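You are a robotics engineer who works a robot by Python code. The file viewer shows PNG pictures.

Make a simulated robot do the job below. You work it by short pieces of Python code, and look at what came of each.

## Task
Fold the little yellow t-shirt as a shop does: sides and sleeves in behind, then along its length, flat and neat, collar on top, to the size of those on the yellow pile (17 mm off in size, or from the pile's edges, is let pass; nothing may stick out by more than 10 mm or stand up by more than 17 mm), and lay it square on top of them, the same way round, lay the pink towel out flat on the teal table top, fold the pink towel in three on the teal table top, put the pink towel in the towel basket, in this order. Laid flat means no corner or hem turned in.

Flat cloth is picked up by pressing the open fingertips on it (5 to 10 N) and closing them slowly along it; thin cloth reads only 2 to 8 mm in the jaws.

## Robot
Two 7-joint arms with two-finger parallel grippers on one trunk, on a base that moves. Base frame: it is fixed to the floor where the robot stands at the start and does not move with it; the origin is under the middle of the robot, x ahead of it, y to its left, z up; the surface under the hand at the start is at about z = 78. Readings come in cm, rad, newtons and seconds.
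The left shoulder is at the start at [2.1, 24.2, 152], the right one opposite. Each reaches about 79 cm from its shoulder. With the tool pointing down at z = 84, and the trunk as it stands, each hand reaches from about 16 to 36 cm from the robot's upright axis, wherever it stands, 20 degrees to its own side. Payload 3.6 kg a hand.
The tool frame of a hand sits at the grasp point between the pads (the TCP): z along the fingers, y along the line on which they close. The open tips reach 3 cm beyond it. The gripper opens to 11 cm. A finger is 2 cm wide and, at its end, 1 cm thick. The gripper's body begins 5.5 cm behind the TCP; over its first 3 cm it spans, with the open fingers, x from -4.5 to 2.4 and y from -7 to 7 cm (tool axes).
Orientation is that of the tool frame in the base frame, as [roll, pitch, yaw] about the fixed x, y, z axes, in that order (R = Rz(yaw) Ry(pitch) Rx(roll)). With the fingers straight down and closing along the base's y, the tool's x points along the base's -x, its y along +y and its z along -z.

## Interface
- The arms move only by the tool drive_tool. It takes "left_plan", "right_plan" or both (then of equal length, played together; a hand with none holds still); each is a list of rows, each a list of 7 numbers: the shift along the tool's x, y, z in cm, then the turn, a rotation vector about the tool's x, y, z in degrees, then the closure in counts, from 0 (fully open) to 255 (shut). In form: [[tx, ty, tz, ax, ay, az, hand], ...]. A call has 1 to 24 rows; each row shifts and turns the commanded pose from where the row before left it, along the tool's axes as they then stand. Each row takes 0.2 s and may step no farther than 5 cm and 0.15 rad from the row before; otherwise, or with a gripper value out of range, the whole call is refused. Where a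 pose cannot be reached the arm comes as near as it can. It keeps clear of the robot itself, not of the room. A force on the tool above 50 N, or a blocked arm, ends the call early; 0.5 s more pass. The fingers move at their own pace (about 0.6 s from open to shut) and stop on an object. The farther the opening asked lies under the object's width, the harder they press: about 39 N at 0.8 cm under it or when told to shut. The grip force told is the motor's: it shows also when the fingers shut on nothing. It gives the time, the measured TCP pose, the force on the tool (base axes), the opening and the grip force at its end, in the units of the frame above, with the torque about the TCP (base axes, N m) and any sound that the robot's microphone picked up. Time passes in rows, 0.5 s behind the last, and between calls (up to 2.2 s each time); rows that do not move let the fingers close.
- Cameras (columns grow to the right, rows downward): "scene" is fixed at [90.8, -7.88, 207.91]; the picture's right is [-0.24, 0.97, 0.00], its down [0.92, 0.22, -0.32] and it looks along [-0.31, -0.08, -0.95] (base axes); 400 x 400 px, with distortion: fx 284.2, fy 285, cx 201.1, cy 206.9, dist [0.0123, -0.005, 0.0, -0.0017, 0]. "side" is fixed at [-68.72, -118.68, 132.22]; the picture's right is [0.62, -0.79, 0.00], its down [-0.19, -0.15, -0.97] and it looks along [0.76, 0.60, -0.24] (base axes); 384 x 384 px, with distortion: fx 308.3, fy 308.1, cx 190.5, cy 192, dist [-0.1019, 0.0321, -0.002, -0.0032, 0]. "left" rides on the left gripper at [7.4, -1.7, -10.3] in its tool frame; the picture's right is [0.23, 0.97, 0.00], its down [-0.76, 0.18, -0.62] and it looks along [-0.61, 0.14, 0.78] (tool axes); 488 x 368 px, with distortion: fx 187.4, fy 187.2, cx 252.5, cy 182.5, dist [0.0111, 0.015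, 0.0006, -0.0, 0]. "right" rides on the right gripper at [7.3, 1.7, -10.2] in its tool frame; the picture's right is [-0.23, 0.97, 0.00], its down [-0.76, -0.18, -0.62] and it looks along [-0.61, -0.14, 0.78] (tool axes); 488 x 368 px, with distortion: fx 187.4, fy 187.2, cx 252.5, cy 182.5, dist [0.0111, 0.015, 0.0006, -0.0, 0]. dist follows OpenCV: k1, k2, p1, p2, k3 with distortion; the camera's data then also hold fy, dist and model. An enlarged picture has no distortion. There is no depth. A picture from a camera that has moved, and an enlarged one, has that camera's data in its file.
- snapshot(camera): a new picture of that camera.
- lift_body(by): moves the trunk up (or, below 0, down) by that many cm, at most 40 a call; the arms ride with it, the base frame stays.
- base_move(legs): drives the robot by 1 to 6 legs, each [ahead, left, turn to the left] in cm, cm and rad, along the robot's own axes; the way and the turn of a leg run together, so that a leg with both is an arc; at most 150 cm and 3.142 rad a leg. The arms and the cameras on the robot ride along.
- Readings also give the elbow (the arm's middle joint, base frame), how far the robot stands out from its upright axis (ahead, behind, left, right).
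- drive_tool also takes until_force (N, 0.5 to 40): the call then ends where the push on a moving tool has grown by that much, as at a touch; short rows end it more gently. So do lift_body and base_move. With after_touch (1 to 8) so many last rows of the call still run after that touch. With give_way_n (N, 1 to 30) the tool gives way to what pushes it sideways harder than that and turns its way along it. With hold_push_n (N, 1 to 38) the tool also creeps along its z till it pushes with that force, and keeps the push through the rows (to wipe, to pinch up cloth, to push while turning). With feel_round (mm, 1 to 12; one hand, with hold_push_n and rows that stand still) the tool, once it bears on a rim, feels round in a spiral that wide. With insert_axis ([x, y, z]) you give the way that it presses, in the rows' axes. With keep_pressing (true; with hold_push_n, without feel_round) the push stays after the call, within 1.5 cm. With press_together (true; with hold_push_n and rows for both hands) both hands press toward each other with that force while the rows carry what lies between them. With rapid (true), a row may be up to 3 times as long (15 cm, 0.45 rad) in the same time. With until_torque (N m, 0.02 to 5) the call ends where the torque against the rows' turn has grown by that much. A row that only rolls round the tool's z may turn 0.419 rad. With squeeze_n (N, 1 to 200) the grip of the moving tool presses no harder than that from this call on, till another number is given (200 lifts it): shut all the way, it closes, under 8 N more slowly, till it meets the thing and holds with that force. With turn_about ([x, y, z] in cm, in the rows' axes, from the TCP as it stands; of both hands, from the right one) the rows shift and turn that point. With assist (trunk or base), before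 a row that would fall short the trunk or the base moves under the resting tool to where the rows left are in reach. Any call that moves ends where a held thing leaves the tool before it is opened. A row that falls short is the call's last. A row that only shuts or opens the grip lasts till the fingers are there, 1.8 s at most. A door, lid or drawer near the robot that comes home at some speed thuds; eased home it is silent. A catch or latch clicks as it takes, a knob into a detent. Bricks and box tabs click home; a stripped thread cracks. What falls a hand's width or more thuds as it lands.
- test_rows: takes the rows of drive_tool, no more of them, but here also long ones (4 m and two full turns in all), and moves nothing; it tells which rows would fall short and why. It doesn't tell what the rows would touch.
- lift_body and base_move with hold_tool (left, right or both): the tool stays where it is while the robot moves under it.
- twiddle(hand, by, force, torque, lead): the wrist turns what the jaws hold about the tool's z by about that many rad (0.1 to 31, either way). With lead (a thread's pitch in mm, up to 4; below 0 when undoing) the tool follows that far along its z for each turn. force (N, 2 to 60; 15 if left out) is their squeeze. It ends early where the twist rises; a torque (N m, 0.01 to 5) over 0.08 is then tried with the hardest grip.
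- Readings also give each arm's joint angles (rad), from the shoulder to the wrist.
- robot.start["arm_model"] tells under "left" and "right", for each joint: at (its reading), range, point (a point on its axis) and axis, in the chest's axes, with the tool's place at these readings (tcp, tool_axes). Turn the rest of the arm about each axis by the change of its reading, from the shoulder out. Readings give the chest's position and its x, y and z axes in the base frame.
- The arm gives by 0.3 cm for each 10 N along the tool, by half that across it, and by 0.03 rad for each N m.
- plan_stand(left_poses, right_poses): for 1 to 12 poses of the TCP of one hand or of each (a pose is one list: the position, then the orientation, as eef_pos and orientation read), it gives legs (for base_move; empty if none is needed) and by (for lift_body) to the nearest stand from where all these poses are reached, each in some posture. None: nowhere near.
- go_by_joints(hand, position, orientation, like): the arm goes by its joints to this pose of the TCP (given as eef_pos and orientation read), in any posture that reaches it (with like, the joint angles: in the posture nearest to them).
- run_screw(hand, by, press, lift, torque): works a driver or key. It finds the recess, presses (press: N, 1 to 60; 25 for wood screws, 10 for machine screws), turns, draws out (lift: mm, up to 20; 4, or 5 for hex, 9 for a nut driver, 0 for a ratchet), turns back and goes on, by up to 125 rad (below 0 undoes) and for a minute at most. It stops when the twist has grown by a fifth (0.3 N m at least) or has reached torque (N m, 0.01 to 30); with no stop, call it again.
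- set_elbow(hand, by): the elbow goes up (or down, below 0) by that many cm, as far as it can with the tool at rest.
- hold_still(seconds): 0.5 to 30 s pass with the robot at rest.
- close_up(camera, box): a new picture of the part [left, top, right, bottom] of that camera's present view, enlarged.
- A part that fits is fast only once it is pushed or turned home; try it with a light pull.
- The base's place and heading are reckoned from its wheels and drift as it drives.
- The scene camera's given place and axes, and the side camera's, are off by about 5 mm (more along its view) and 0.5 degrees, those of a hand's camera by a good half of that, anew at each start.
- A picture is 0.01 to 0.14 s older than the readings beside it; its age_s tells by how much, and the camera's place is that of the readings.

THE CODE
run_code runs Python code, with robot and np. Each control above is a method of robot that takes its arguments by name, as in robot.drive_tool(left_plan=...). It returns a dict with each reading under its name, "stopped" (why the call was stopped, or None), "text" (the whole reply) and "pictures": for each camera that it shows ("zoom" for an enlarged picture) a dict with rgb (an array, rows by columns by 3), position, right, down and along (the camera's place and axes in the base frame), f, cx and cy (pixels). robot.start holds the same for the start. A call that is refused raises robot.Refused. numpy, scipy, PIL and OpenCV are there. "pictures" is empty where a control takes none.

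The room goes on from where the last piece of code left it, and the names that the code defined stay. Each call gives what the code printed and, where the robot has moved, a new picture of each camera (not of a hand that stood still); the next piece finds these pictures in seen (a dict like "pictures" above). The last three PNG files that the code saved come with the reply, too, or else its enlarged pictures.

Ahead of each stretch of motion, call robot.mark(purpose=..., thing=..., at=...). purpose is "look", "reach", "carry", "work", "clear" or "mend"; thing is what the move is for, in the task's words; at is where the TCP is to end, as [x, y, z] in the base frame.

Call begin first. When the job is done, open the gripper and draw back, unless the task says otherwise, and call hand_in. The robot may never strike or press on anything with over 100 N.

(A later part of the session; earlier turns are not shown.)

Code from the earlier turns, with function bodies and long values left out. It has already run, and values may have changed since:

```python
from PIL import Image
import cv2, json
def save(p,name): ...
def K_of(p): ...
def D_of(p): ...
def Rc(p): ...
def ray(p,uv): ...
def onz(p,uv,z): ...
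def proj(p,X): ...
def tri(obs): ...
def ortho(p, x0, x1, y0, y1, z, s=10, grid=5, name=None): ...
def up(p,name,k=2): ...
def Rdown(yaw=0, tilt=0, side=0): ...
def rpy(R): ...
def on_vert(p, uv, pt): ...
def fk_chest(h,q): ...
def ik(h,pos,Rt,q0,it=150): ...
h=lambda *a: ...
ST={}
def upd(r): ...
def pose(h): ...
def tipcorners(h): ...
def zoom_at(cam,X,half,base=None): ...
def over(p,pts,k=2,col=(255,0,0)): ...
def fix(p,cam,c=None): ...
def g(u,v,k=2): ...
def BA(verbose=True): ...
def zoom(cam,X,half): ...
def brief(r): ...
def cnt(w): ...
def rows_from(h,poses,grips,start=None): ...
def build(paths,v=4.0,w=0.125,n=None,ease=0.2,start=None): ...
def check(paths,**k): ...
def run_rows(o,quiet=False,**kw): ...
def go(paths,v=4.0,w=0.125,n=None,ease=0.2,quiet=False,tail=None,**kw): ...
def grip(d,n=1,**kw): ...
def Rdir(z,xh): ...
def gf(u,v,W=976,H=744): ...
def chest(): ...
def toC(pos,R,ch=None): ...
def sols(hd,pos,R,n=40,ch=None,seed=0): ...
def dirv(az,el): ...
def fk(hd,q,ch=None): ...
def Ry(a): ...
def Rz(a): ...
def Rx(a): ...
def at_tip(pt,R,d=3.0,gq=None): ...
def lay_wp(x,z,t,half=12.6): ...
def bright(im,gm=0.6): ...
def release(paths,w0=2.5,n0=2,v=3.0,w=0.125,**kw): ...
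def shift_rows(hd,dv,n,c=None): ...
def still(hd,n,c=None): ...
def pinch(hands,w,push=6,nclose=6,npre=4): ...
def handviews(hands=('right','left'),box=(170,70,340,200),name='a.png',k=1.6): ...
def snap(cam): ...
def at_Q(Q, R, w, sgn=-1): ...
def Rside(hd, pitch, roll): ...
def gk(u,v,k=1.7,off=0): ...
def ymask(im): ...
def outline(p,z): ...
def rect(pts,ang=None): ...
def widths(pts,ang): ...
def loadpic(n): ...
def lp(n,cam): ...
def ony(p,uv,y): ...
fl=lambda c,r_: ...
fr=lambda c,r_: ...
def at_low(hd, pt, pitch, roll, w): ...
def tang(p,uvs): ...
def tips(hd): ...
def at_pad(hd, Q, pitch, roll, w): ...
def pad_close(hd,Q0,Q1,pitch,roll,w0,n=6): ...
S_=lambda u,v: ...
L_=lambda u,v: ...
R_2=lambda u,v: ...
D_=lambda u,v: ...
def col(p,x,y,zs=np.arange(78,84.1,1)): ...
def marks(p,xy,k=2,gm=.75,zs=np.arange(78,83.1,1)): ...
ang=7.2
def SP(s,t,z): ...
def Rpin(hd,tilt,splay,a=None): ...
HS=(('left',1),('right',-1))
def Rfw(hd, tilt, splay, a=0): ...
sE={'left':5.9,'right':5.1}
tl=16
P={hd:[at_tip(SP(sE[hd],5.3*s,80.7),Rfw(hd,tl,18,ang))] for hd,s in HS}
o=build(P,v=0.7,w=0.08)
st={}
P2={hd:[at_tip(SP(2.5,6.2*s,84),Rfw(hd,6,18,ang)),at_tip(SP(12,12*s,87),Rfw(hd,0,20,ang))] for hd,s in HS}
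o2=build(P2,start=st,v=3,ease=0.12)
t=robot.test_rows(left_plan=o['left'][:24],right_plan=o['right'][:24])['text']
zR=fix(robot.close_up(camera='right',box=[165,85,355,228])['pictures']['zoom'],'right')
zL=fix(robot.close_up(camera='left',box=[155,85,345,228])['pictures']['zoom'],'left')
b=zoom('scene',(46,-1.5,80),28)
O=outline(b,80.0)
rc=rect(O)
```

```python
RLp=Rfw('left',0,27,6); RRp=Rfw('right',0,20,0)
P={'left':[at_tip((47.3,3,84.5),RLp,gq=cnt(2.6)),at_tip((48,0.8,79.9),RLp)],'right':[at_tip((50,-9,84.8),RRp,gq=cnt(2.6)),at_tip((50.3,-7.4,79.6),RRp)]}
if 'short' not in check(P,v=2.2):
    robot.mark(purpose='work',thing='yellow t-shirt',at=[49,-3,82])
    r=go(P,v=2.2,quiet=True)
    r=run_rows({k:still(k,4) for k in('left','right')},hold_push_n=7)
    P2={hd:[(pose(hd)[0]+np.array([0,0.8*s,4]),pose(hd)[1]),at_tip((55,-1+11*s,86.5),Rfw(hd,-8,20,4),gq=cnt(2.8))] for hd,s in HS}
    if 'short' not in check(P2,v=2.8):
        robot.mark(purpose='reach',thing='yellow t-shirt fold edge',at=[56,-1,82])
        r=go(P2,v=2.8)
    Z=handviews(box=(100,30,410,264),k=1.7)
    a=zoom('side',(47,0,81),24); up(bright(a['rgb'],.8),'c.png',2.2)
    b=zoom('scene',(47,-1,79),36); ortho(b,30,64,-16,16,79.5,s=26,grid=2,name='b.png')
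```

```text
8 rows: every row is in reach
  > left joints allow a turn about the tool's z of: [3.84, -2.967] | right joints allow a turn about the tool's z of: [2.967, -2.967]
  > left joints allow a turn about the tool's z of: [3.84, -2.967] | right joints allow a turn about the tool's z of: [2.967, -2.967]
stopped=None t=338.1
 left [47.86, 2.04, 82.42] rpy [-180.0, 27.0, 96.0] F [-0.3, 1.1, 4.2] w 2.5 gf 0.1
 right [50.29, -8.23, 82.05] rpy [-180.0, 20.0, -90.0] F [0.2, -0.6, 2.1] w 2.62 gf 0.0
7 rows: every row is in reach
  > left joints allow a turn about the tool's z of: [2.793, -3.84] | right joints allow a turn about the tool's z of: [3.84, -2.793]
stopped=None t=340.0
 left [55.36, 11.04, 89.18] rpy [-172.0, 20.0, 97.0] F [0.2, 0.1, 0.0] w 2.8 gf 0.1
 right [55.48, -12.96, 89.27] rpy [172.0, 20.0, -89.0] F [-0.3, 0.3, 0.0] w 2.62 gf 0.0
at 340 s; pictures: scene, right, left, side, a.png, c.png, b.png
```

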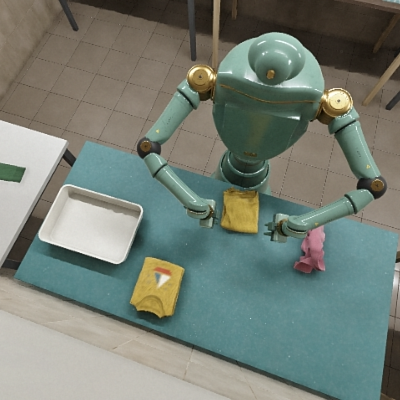

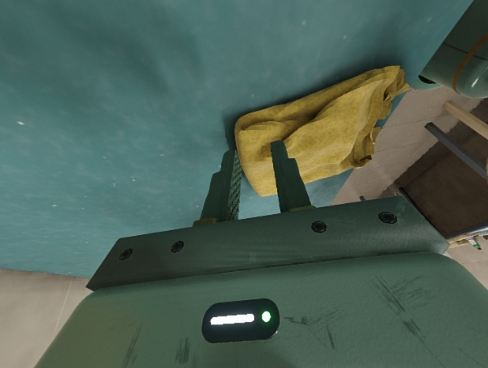

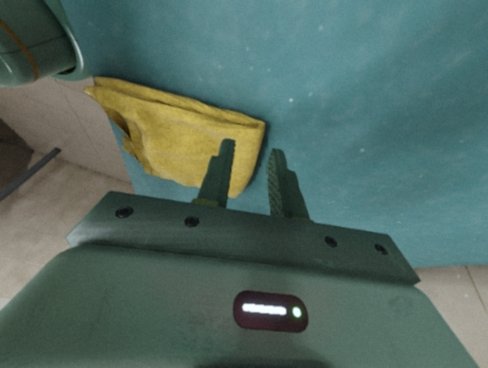

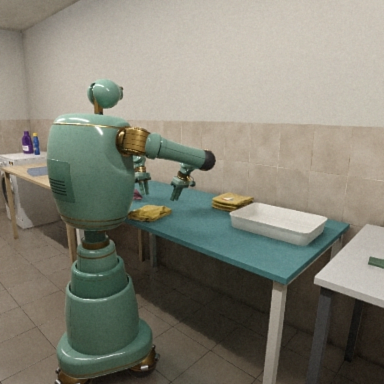

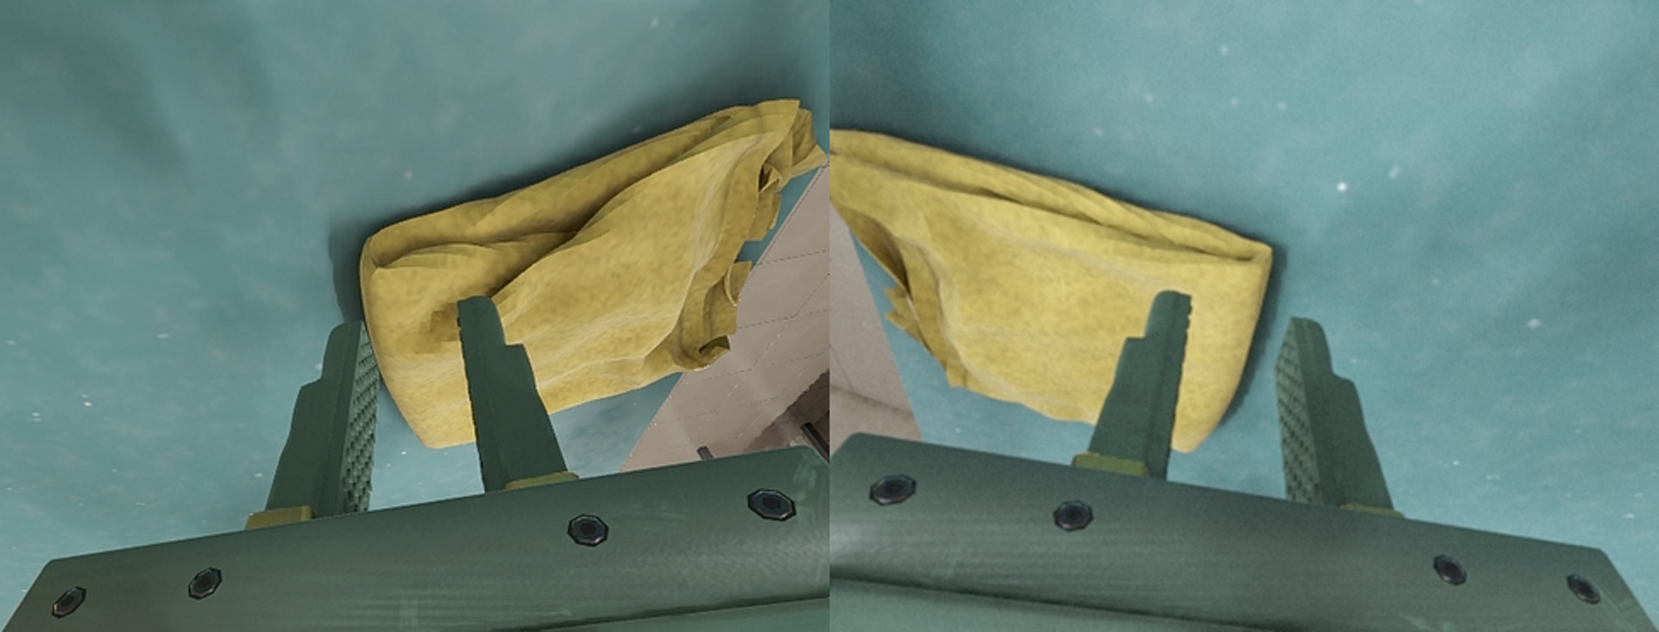

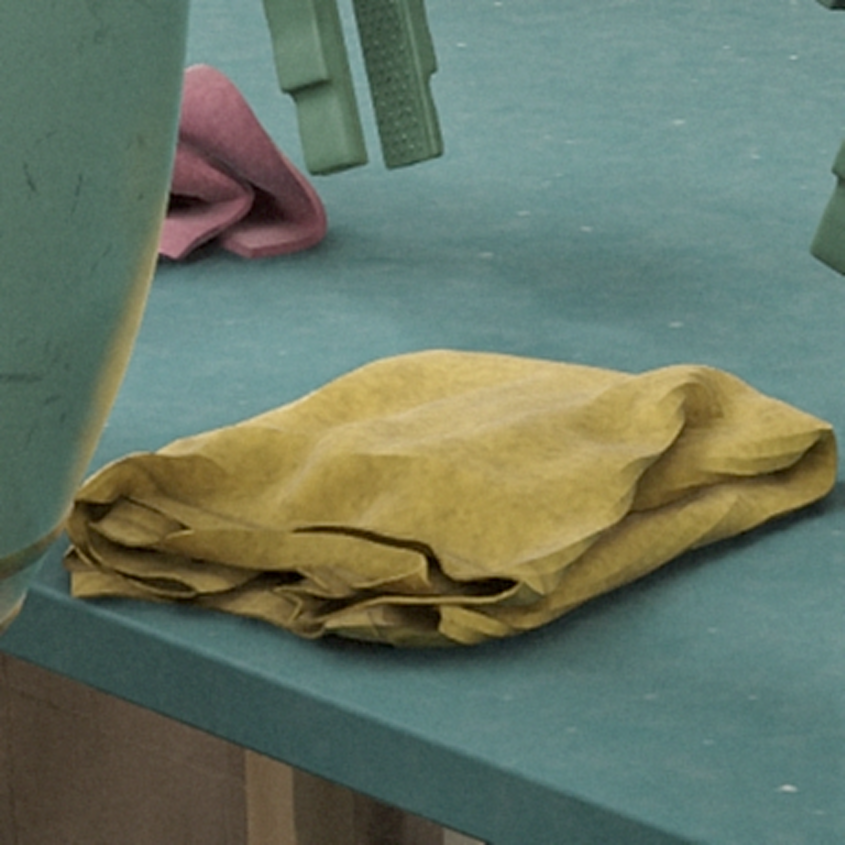

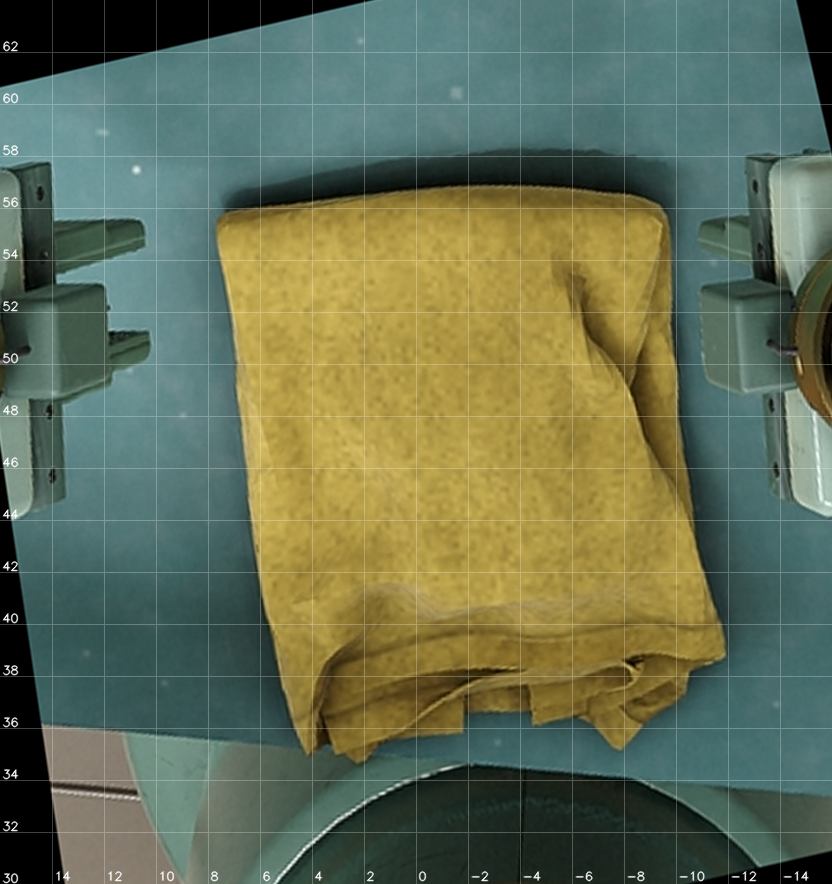

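```python
RLp=Rfw('left',0,27,6); RRp=Rfw('right',0,22,0)
P={'left':[at_tip((51,6,84),RLp,gq=cnt(2.6)),at_tip((50.5,3.6,79.5),RLp)],'right':[at_tip((52,-6,85),RRp,gq=cnt(1.6)),at_tip((51,-4.4,81.4),RRp)]}
if 'short' not in check(P,v=2.4):
    robot.mark(purpose='mend',thing='yellow t-shirt right side',at=[51,-10.3,81.8])
    r=go(P,v=2.4,quiet=True)
    r=run_rows({'left':still('left',4)},hold_push_n=6,keep_pressing=True,quiet=True)
    r=go({'right':[at_tip((51,-4.9,80.0),RRp),at_tip((50.8,-7,79.5),RRp),at_tip((50.6,-9.0,79.15),RRp)]},v=0.8)
    Z=handviews(box=(100,30,410,264),k=1.7)
    a=zoom('side',(49,-4,81),18); up(bright(a['rgb'],.8),'c.png',2.2)
```

```text
7 rows: every row is in reach
  > left joints allow a turn about the tool's z of: [2.967, -2.967] | right joints allow a turn about the tool's z of: [2.967, -2.967]
  > left joints allow a turn about the tool's z of: [2.967, -2.967]
  > right joints allow a turn about the tool's z of: [2.967, -2.793]
stopped=None t=347.2
 left [50.32, 4.72, 82.14] rpy [180.0, 27.0, 96.0] F [-0.1, -0.1, 5.9] w 2.42 gf 0.6
 right [50.53, -10.09, 81.92] rpy [-180.0, 22.0, -90.0] F [0.1, 1.0, 2.0] w 1.62 gf 0.0
at 347 s; pictures: scene, right, left, side, a.png, c.png
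```

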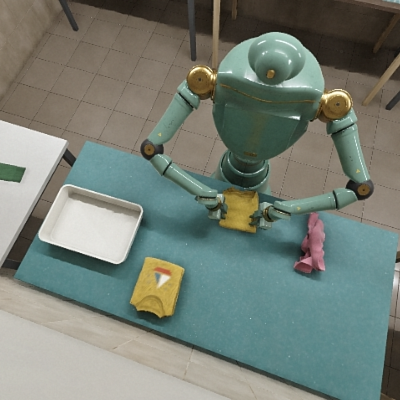

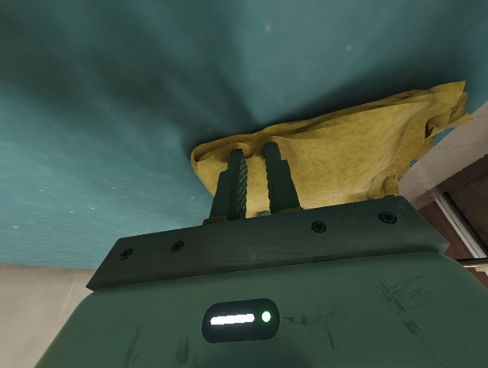

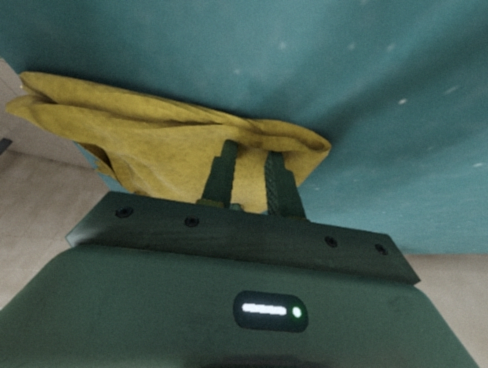

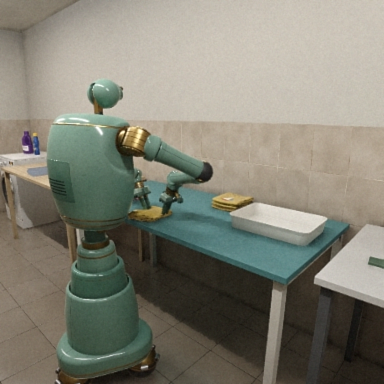

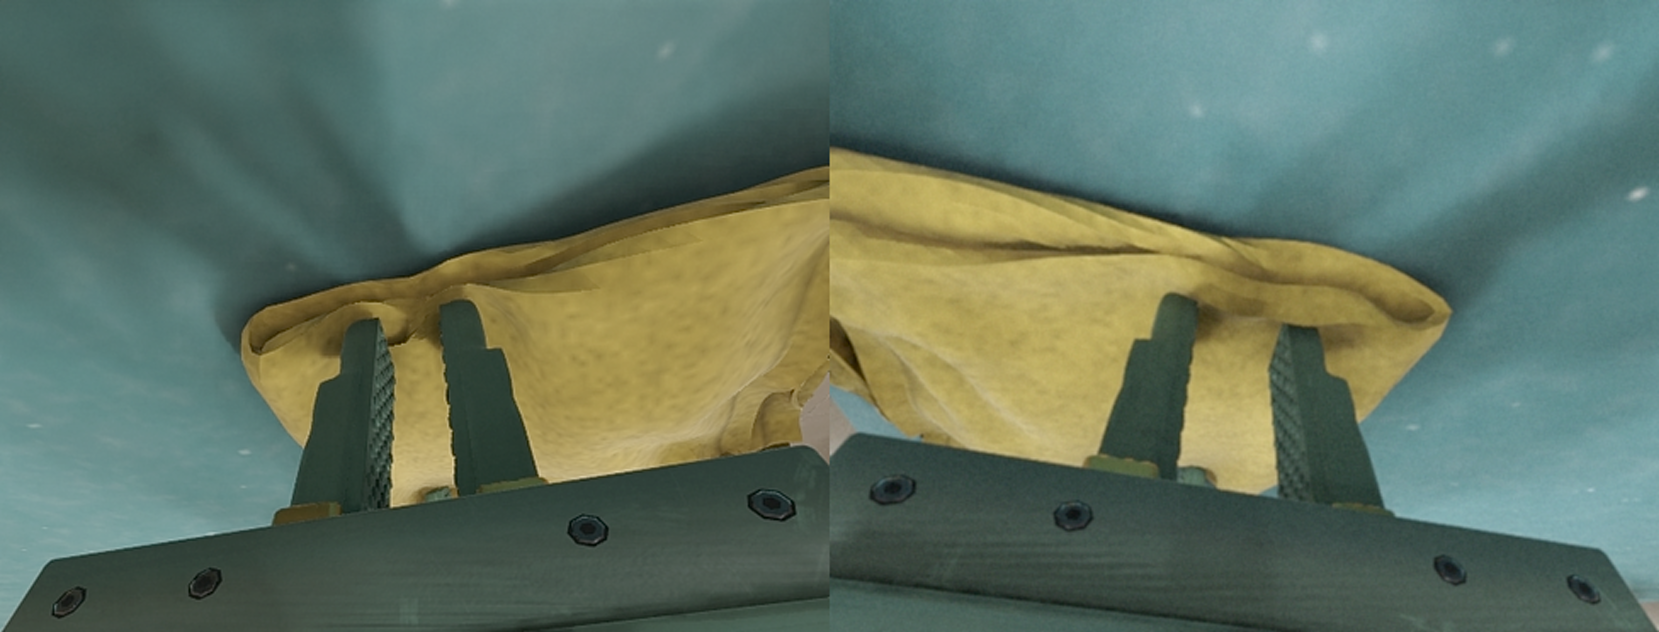

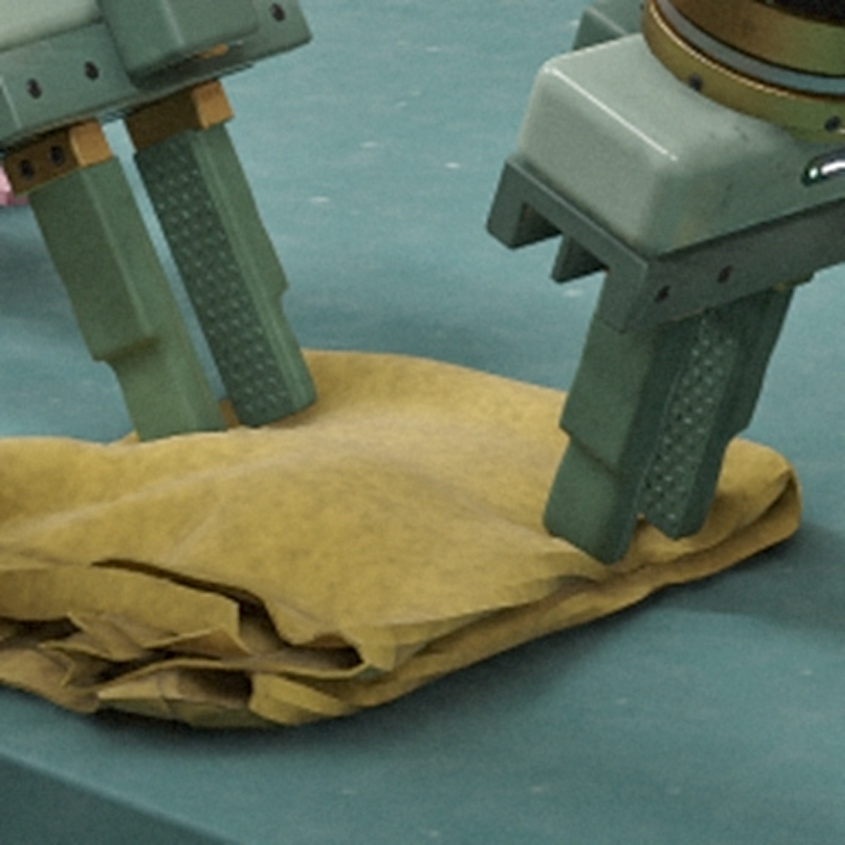

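```python
r=run_rows({'right':still('right',4)},hold_push_n=9,quiet=True)
P2={hd:[(pose(hd)[0]+np.array([0,0.6*s,3.5]),pose(hd)[1]),at_tip((57,-1.2+9.5*s,85.5),Rfw(hd,-16,20,4),gq=cnt(2.8))] for hd,s in HS}
if 'short' not in check(P2,v=2.8):
    robot.mark(purpose='reach',thing='yellow t-shirt fold edge',at=[57,-1,82])
    r=go(P2,v=2.8)
Z=handviews(box=(100,30,410,264),k=1.7)
a=zoom('side',(47,0,81),24); up(bright(a['rgb'],.8),'c.png',2.2)
b=zoom('scene',(47,-1,79),36); ortho(b,30,64,-16,16,79.5,s=26,grid=2,name='b.png')
```

```text
> right joints allow a turn about the tool's z of: [2.967, -2.793]
6 rows: every row is in reach
  > left joints allow a turn about the tool's z of: [2.967, -3.84] | right joints allow a turn about the tool's z of: [3.84, -2.793]
stopped=None t=350.2
 left [57.75, 9.39, 87.99] rpy [-163.0, 19.0, 100.0] F [-0.1, 0.1, 0.2] w 2.74 gf 0.1
 right [57.88, -11.59, 87.9] rpy [163.0, 19.0, -92.0] F [0.0, 0.2, 0.3] w 2.88 gf 0.1
at 350 s; pictures: scene, right, left, side, a.png, c.png, b.png
```

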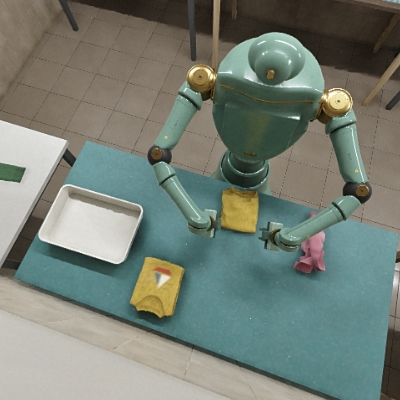

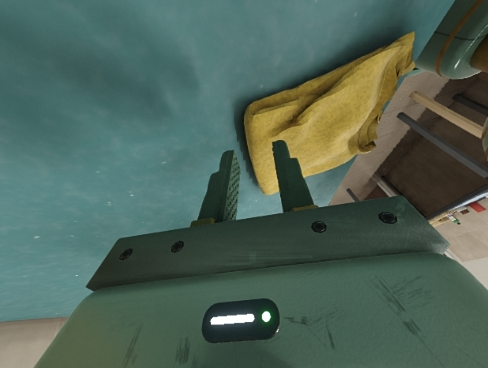

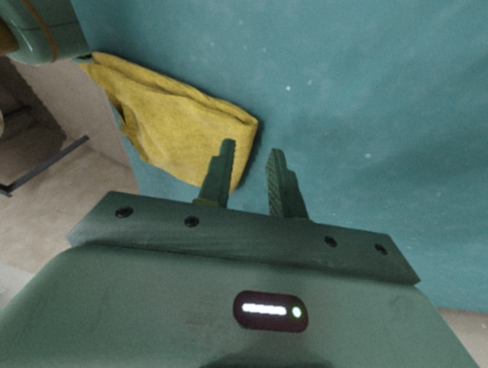

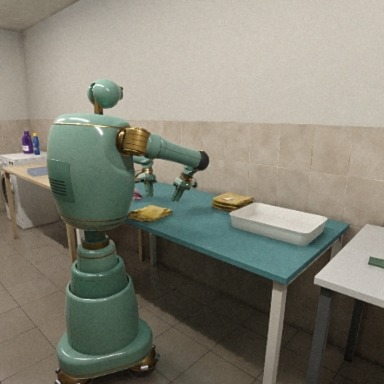

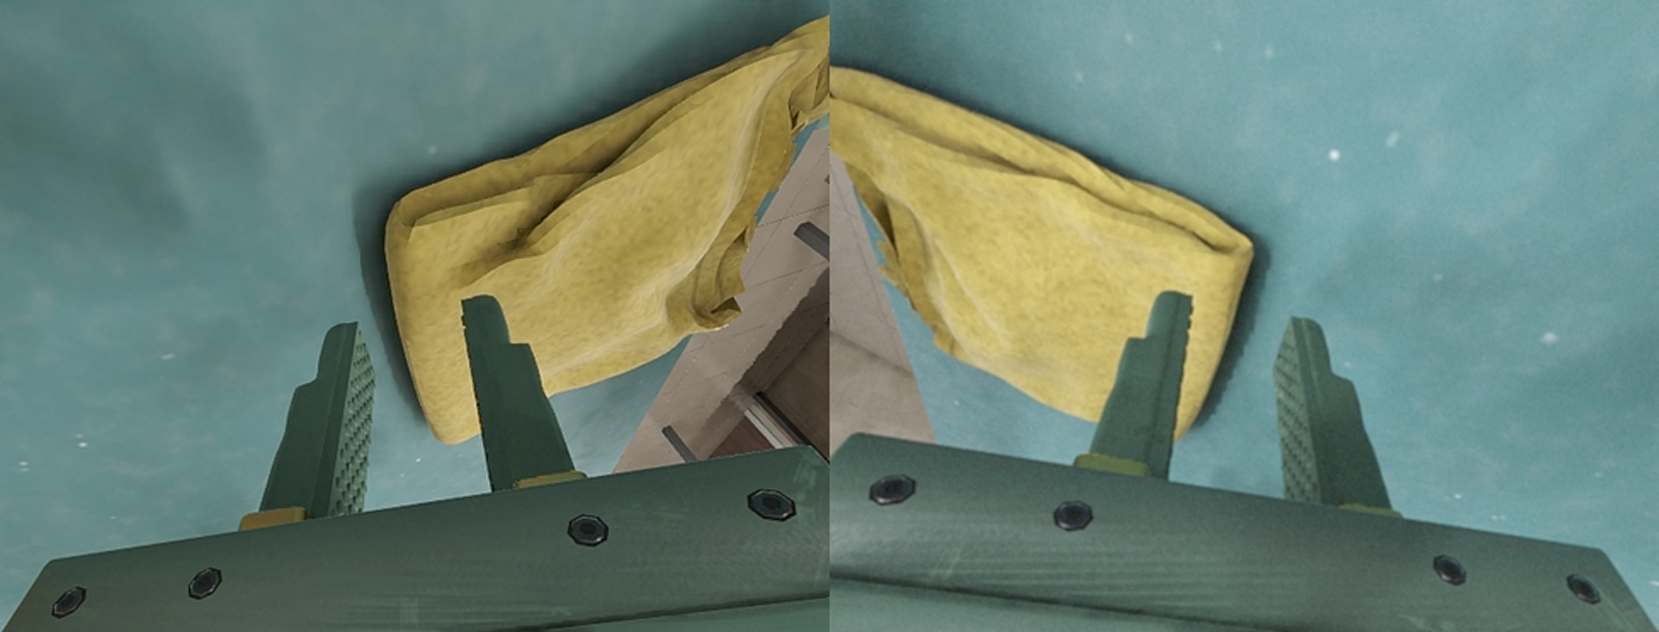

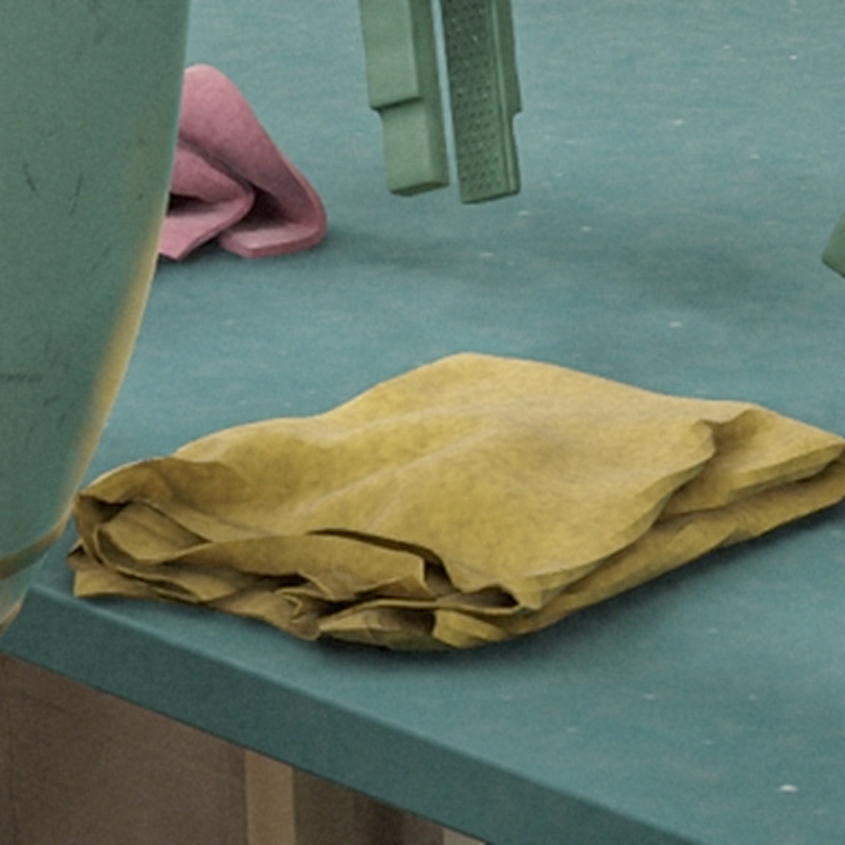

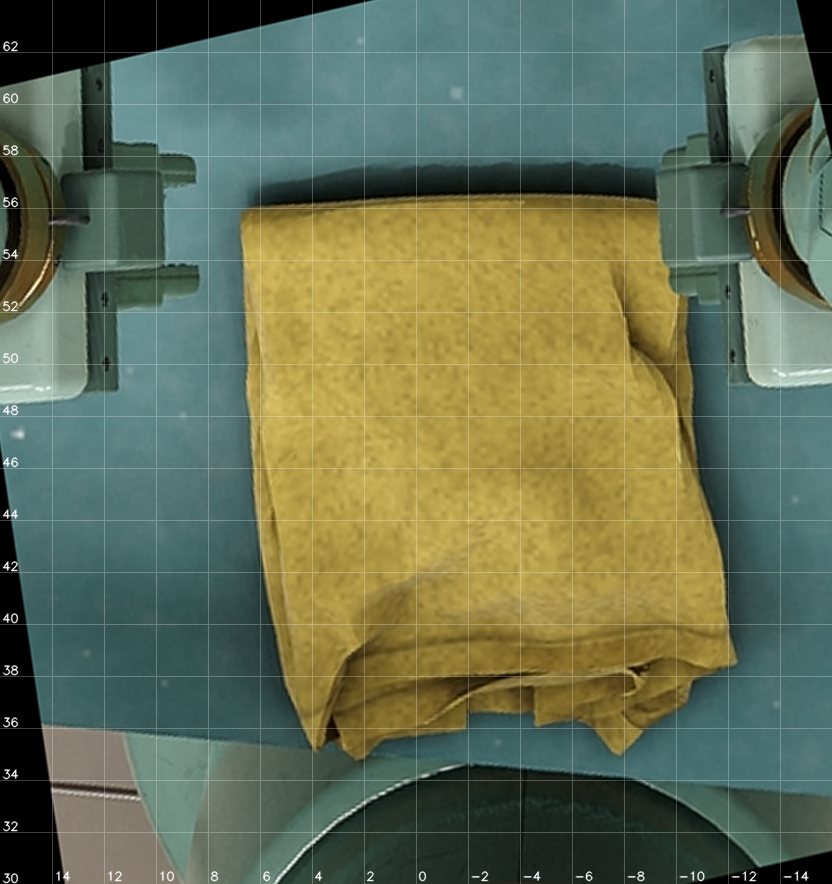

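```python
def at_far(hd,Q,R,w):
    # Q: tip of the pad of the finger that is farther ahead (+x); closing along x
    n=R[:,1]*np.sign(R[0,1])
    return (np.array(Q,float)-(w/2)*n-3*R[:,2],R,cnt(w))
RG={hd:Rfw(hd,-20,13,1.7) for hd,s in HS}
ext={'left':(56.2,3.5),'right':(56.45,-7.0)}
P={hd:[at_far(hd,(ext[hd][0]+0.9,ext[hd][1]+0.6*s,82),RG[hd],3.3),at_far(hd,(ext[hd][0]+0.5,ext[hd][1],78.95),RG[hd],3.3)] for hd,s in HS}
if 'short' not in check(P,v=2):
    r=go(P,v=2)
    Z=handviews(box=(170,80,340,208),k=1.7)
    a=zoom('side',(55,-2,80),14); up(bright(a['rgb'],.8),'c.png',2.2)
    b=zoom('scene',(55,-2,79),26); Image.fromarray(over(b,np.r_[tips('right'),tips('left')])).save('b.png')
```

```text
6 rows: every row is in reach
  > left joints allow a turn about the tool's z of: [2.793, -3.665] | right joints allow a turn about the tool's z of: [3.665, -2.793]
stopped=None t=351.8
 left [56.1, 4.15, 82.16] rpy [-159.0, 12.0, 96.0] F [0.1, -0.1, 0.4] w 3.33 gf 0.0
 right [56.43, -7.7, 82.23] rpy [160.0, 12.0, -93.0] F [-0.2, 0.0, 0.4] w 3.18 gf 0.1
at 352 s; pictures: scene, right, left, side, a.png, c.png, b.png
```

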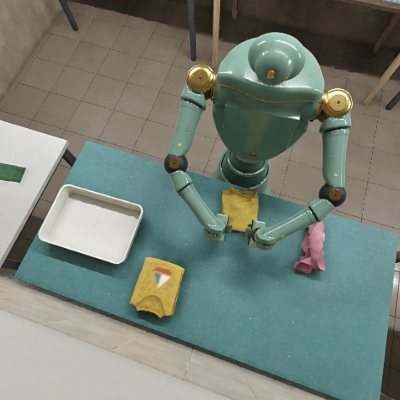

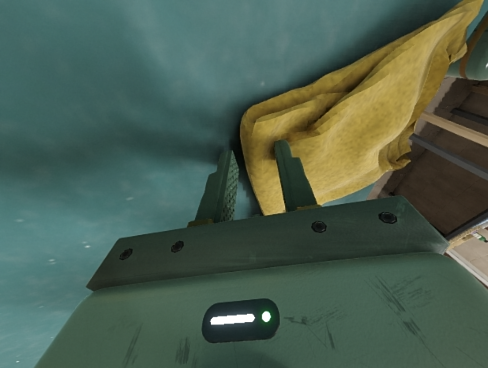

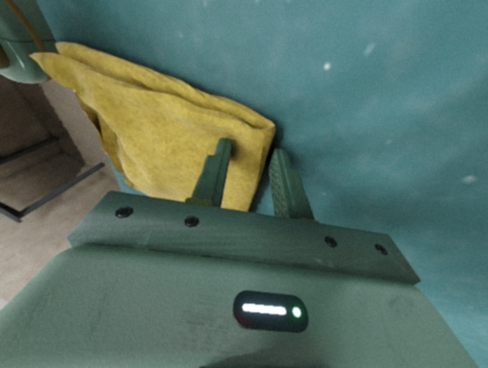

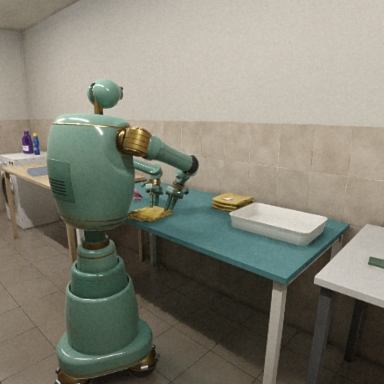

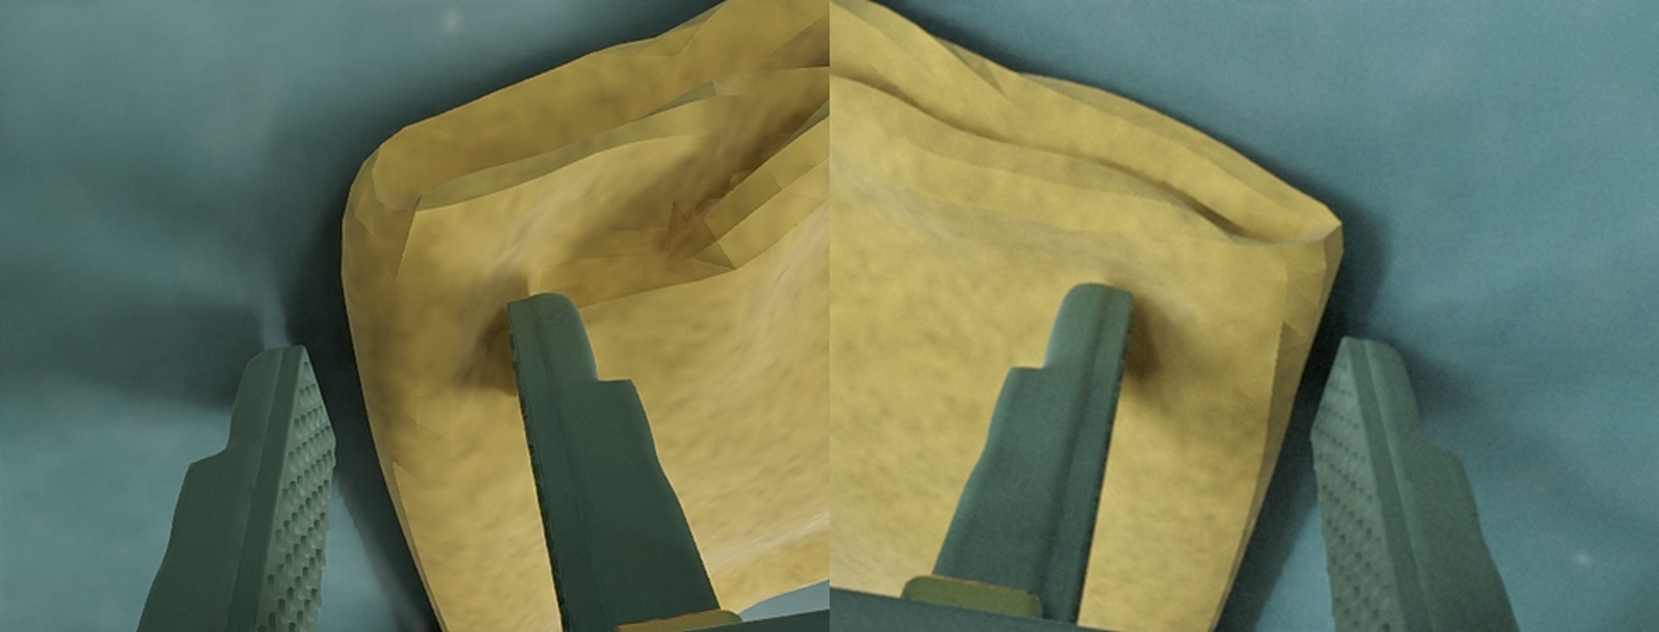

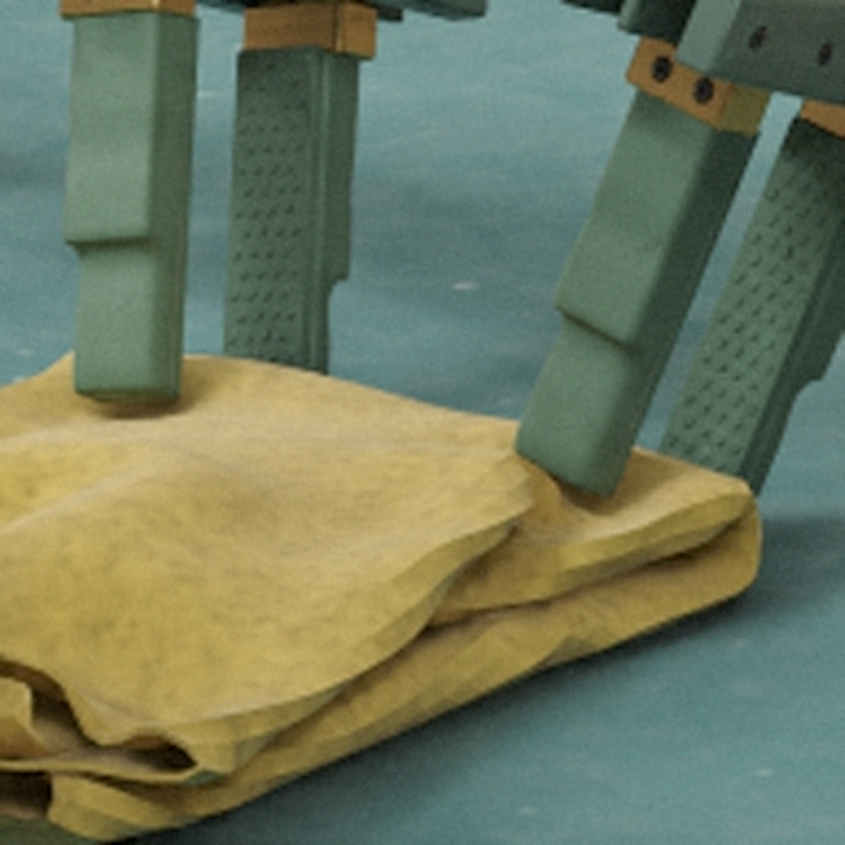

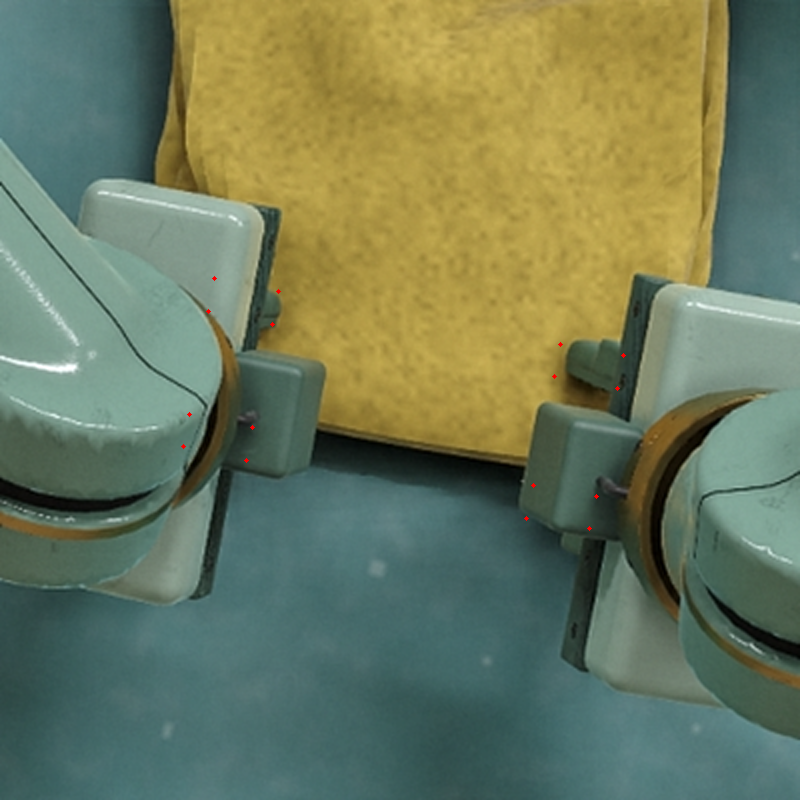

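```python
ws=[3.0,2.6,2.2,1.8,1.4,1.0,0.5,0,0,0]; qx=[0.35,0.1,-0.15,-0.35,-0.55,-0.7,-0.8,-0.8,-0.8,-0.8]; qz=[78.62,78.55,78.55,78.6,78.7,78.8,78.9,78.95,79.0,79.05]
o={hd:rows_from(hd,[at_far(hd,(ext[hd][0]+x_,ext[hd][1],z_),RG[hd],max(w,0.8))[:2] for w,x_,z_ in zip(ws,qx,qz)],[cnt(w) for w in ws]) for hd,s in HS}
r=run_rows(o)
Z=handviews(box=(170,80,340,208),k=1.7)
a=zoom('side',(52,-2,80),20); up(bright(a['rgb'],.8),'c.png',2.2)
b=zoom('scene',(47,-1,79),36); ortho(b,30,64,-16,16,79.5,s=26,grid=2,name='b.png')
```

```text
> left joints allow a turn about the tool's z of: [2.793, -3.665] | right joints allow a turn about the tool's z of: [3.665, -2.793]
stopped=None t=360.3
 left [55.98, 4.14, 82.04] rpy [-160.0, 12.0, 96.0] F [-0.7, -0.3, 1.5] w 0.75 gf 10.4
 right [56.28, -7.7, 82.01] rpy [159.0, 12.0, -93.0] F [-0.4, 0.1, 1.8] w 0.69 gf 12.3
at 360 s; pictures: scene, right, left, side, a.png, c.png, b.png
```

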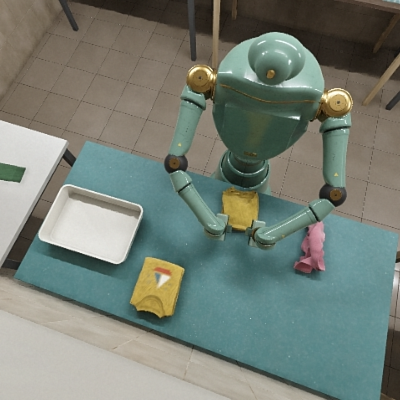

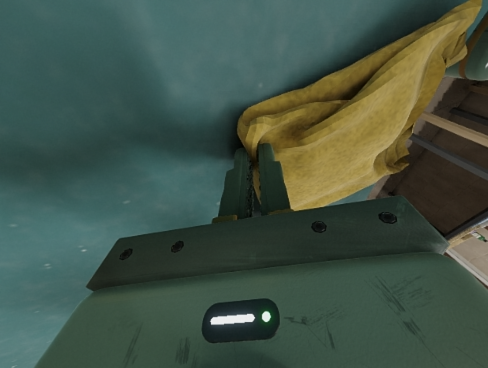

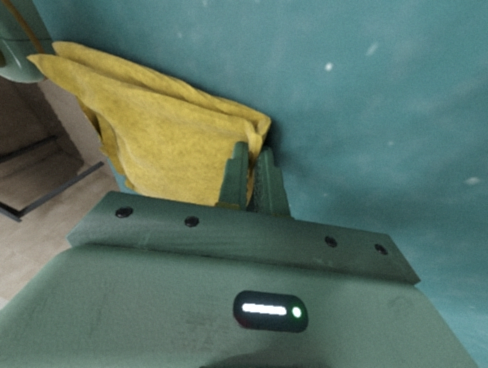

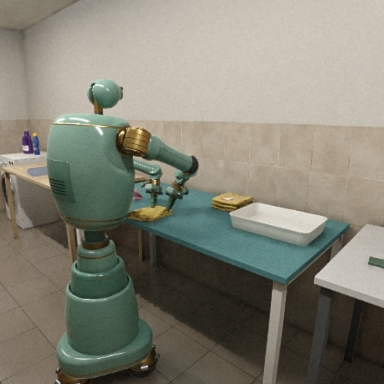

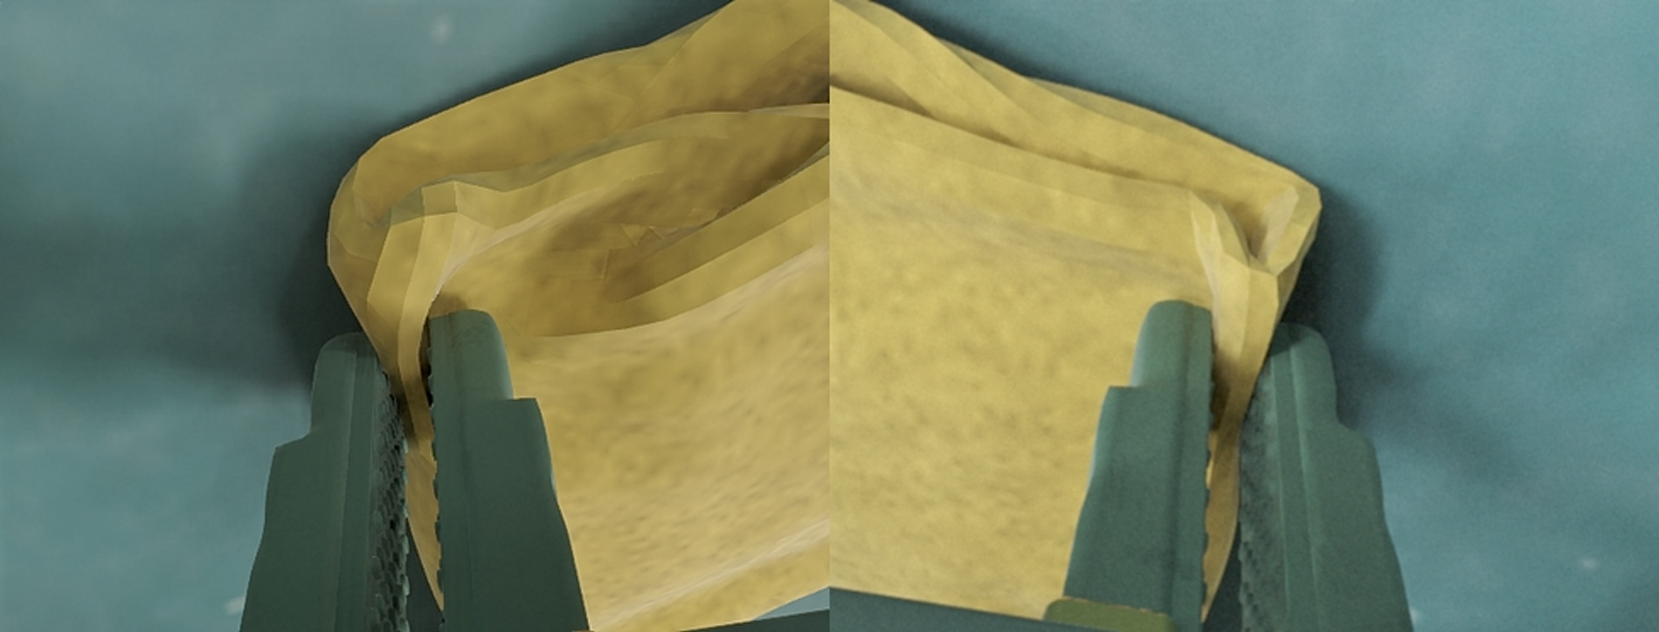

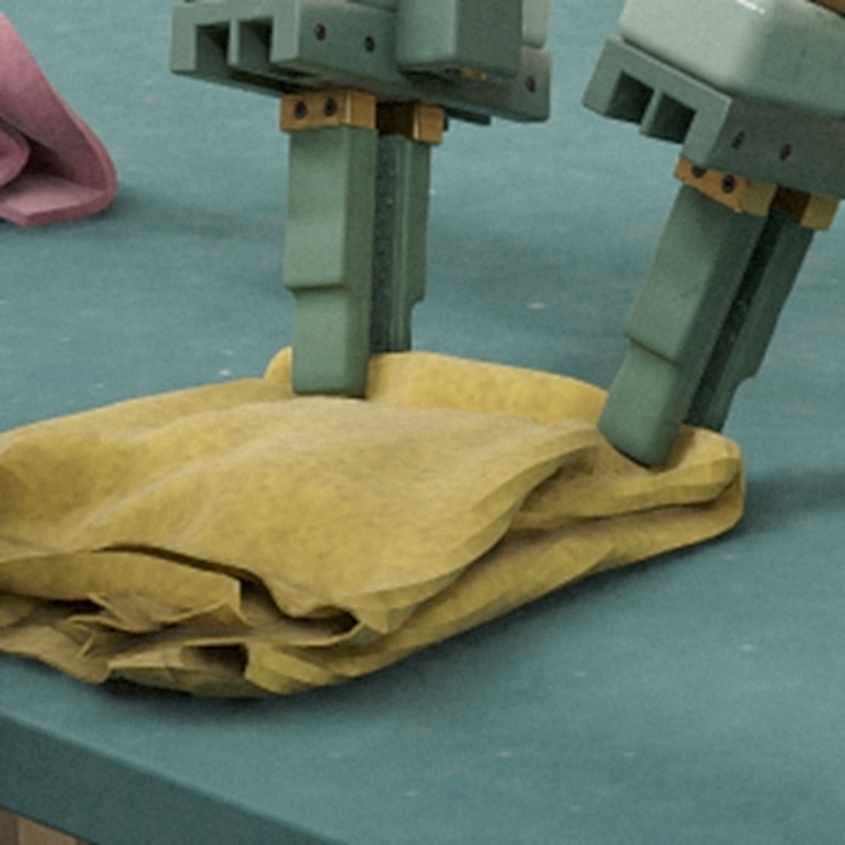

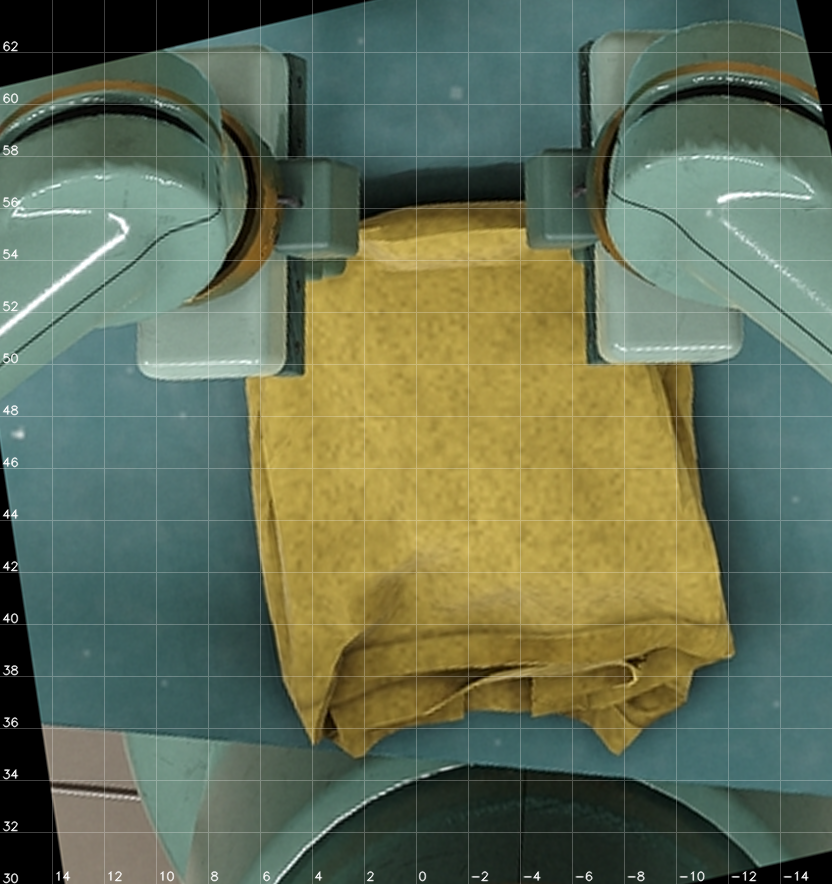

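```python
bx,by,bh=ST['robot x, y, heading']
a=zoom('side',(bx,by,76),42)
th=np.linspace(0,2*np.pi,60)
im=cv2.resize(bright(a['rgb'],.8),None,fx=2.4,fy=2.4,interpolation=cv2.INTER_CUBIC)
d=np.array([bx,by])-np.array(a['position'][:2]); nrm=np.array([d[1],-d[0]])/np.linalg.norm(d)
for z_ in (66,70,74.5,78,82,86):
    for rr in (-14,-12,-10,-8,8,10,12,14):
        u,v=np.ravel(proj(a,(bx+rr*nrm[0],by+rr*nrm[1],z_))); cv2.circle(im,(int((u+.5)*2.4),int((v+.5)*2.4)),3,(255,0,0) if z_ in(74.5,78) else (0,0,255),-1)
Image.fromarray(im).save('a.png')
s_=zoom('scene',(32,-30,78),50); ortho(s_,20,45,-50,-10,78.05,s=20,grid=2,name='b.png')
```

```text
at 360 s; pictures: a.png, b.png
```

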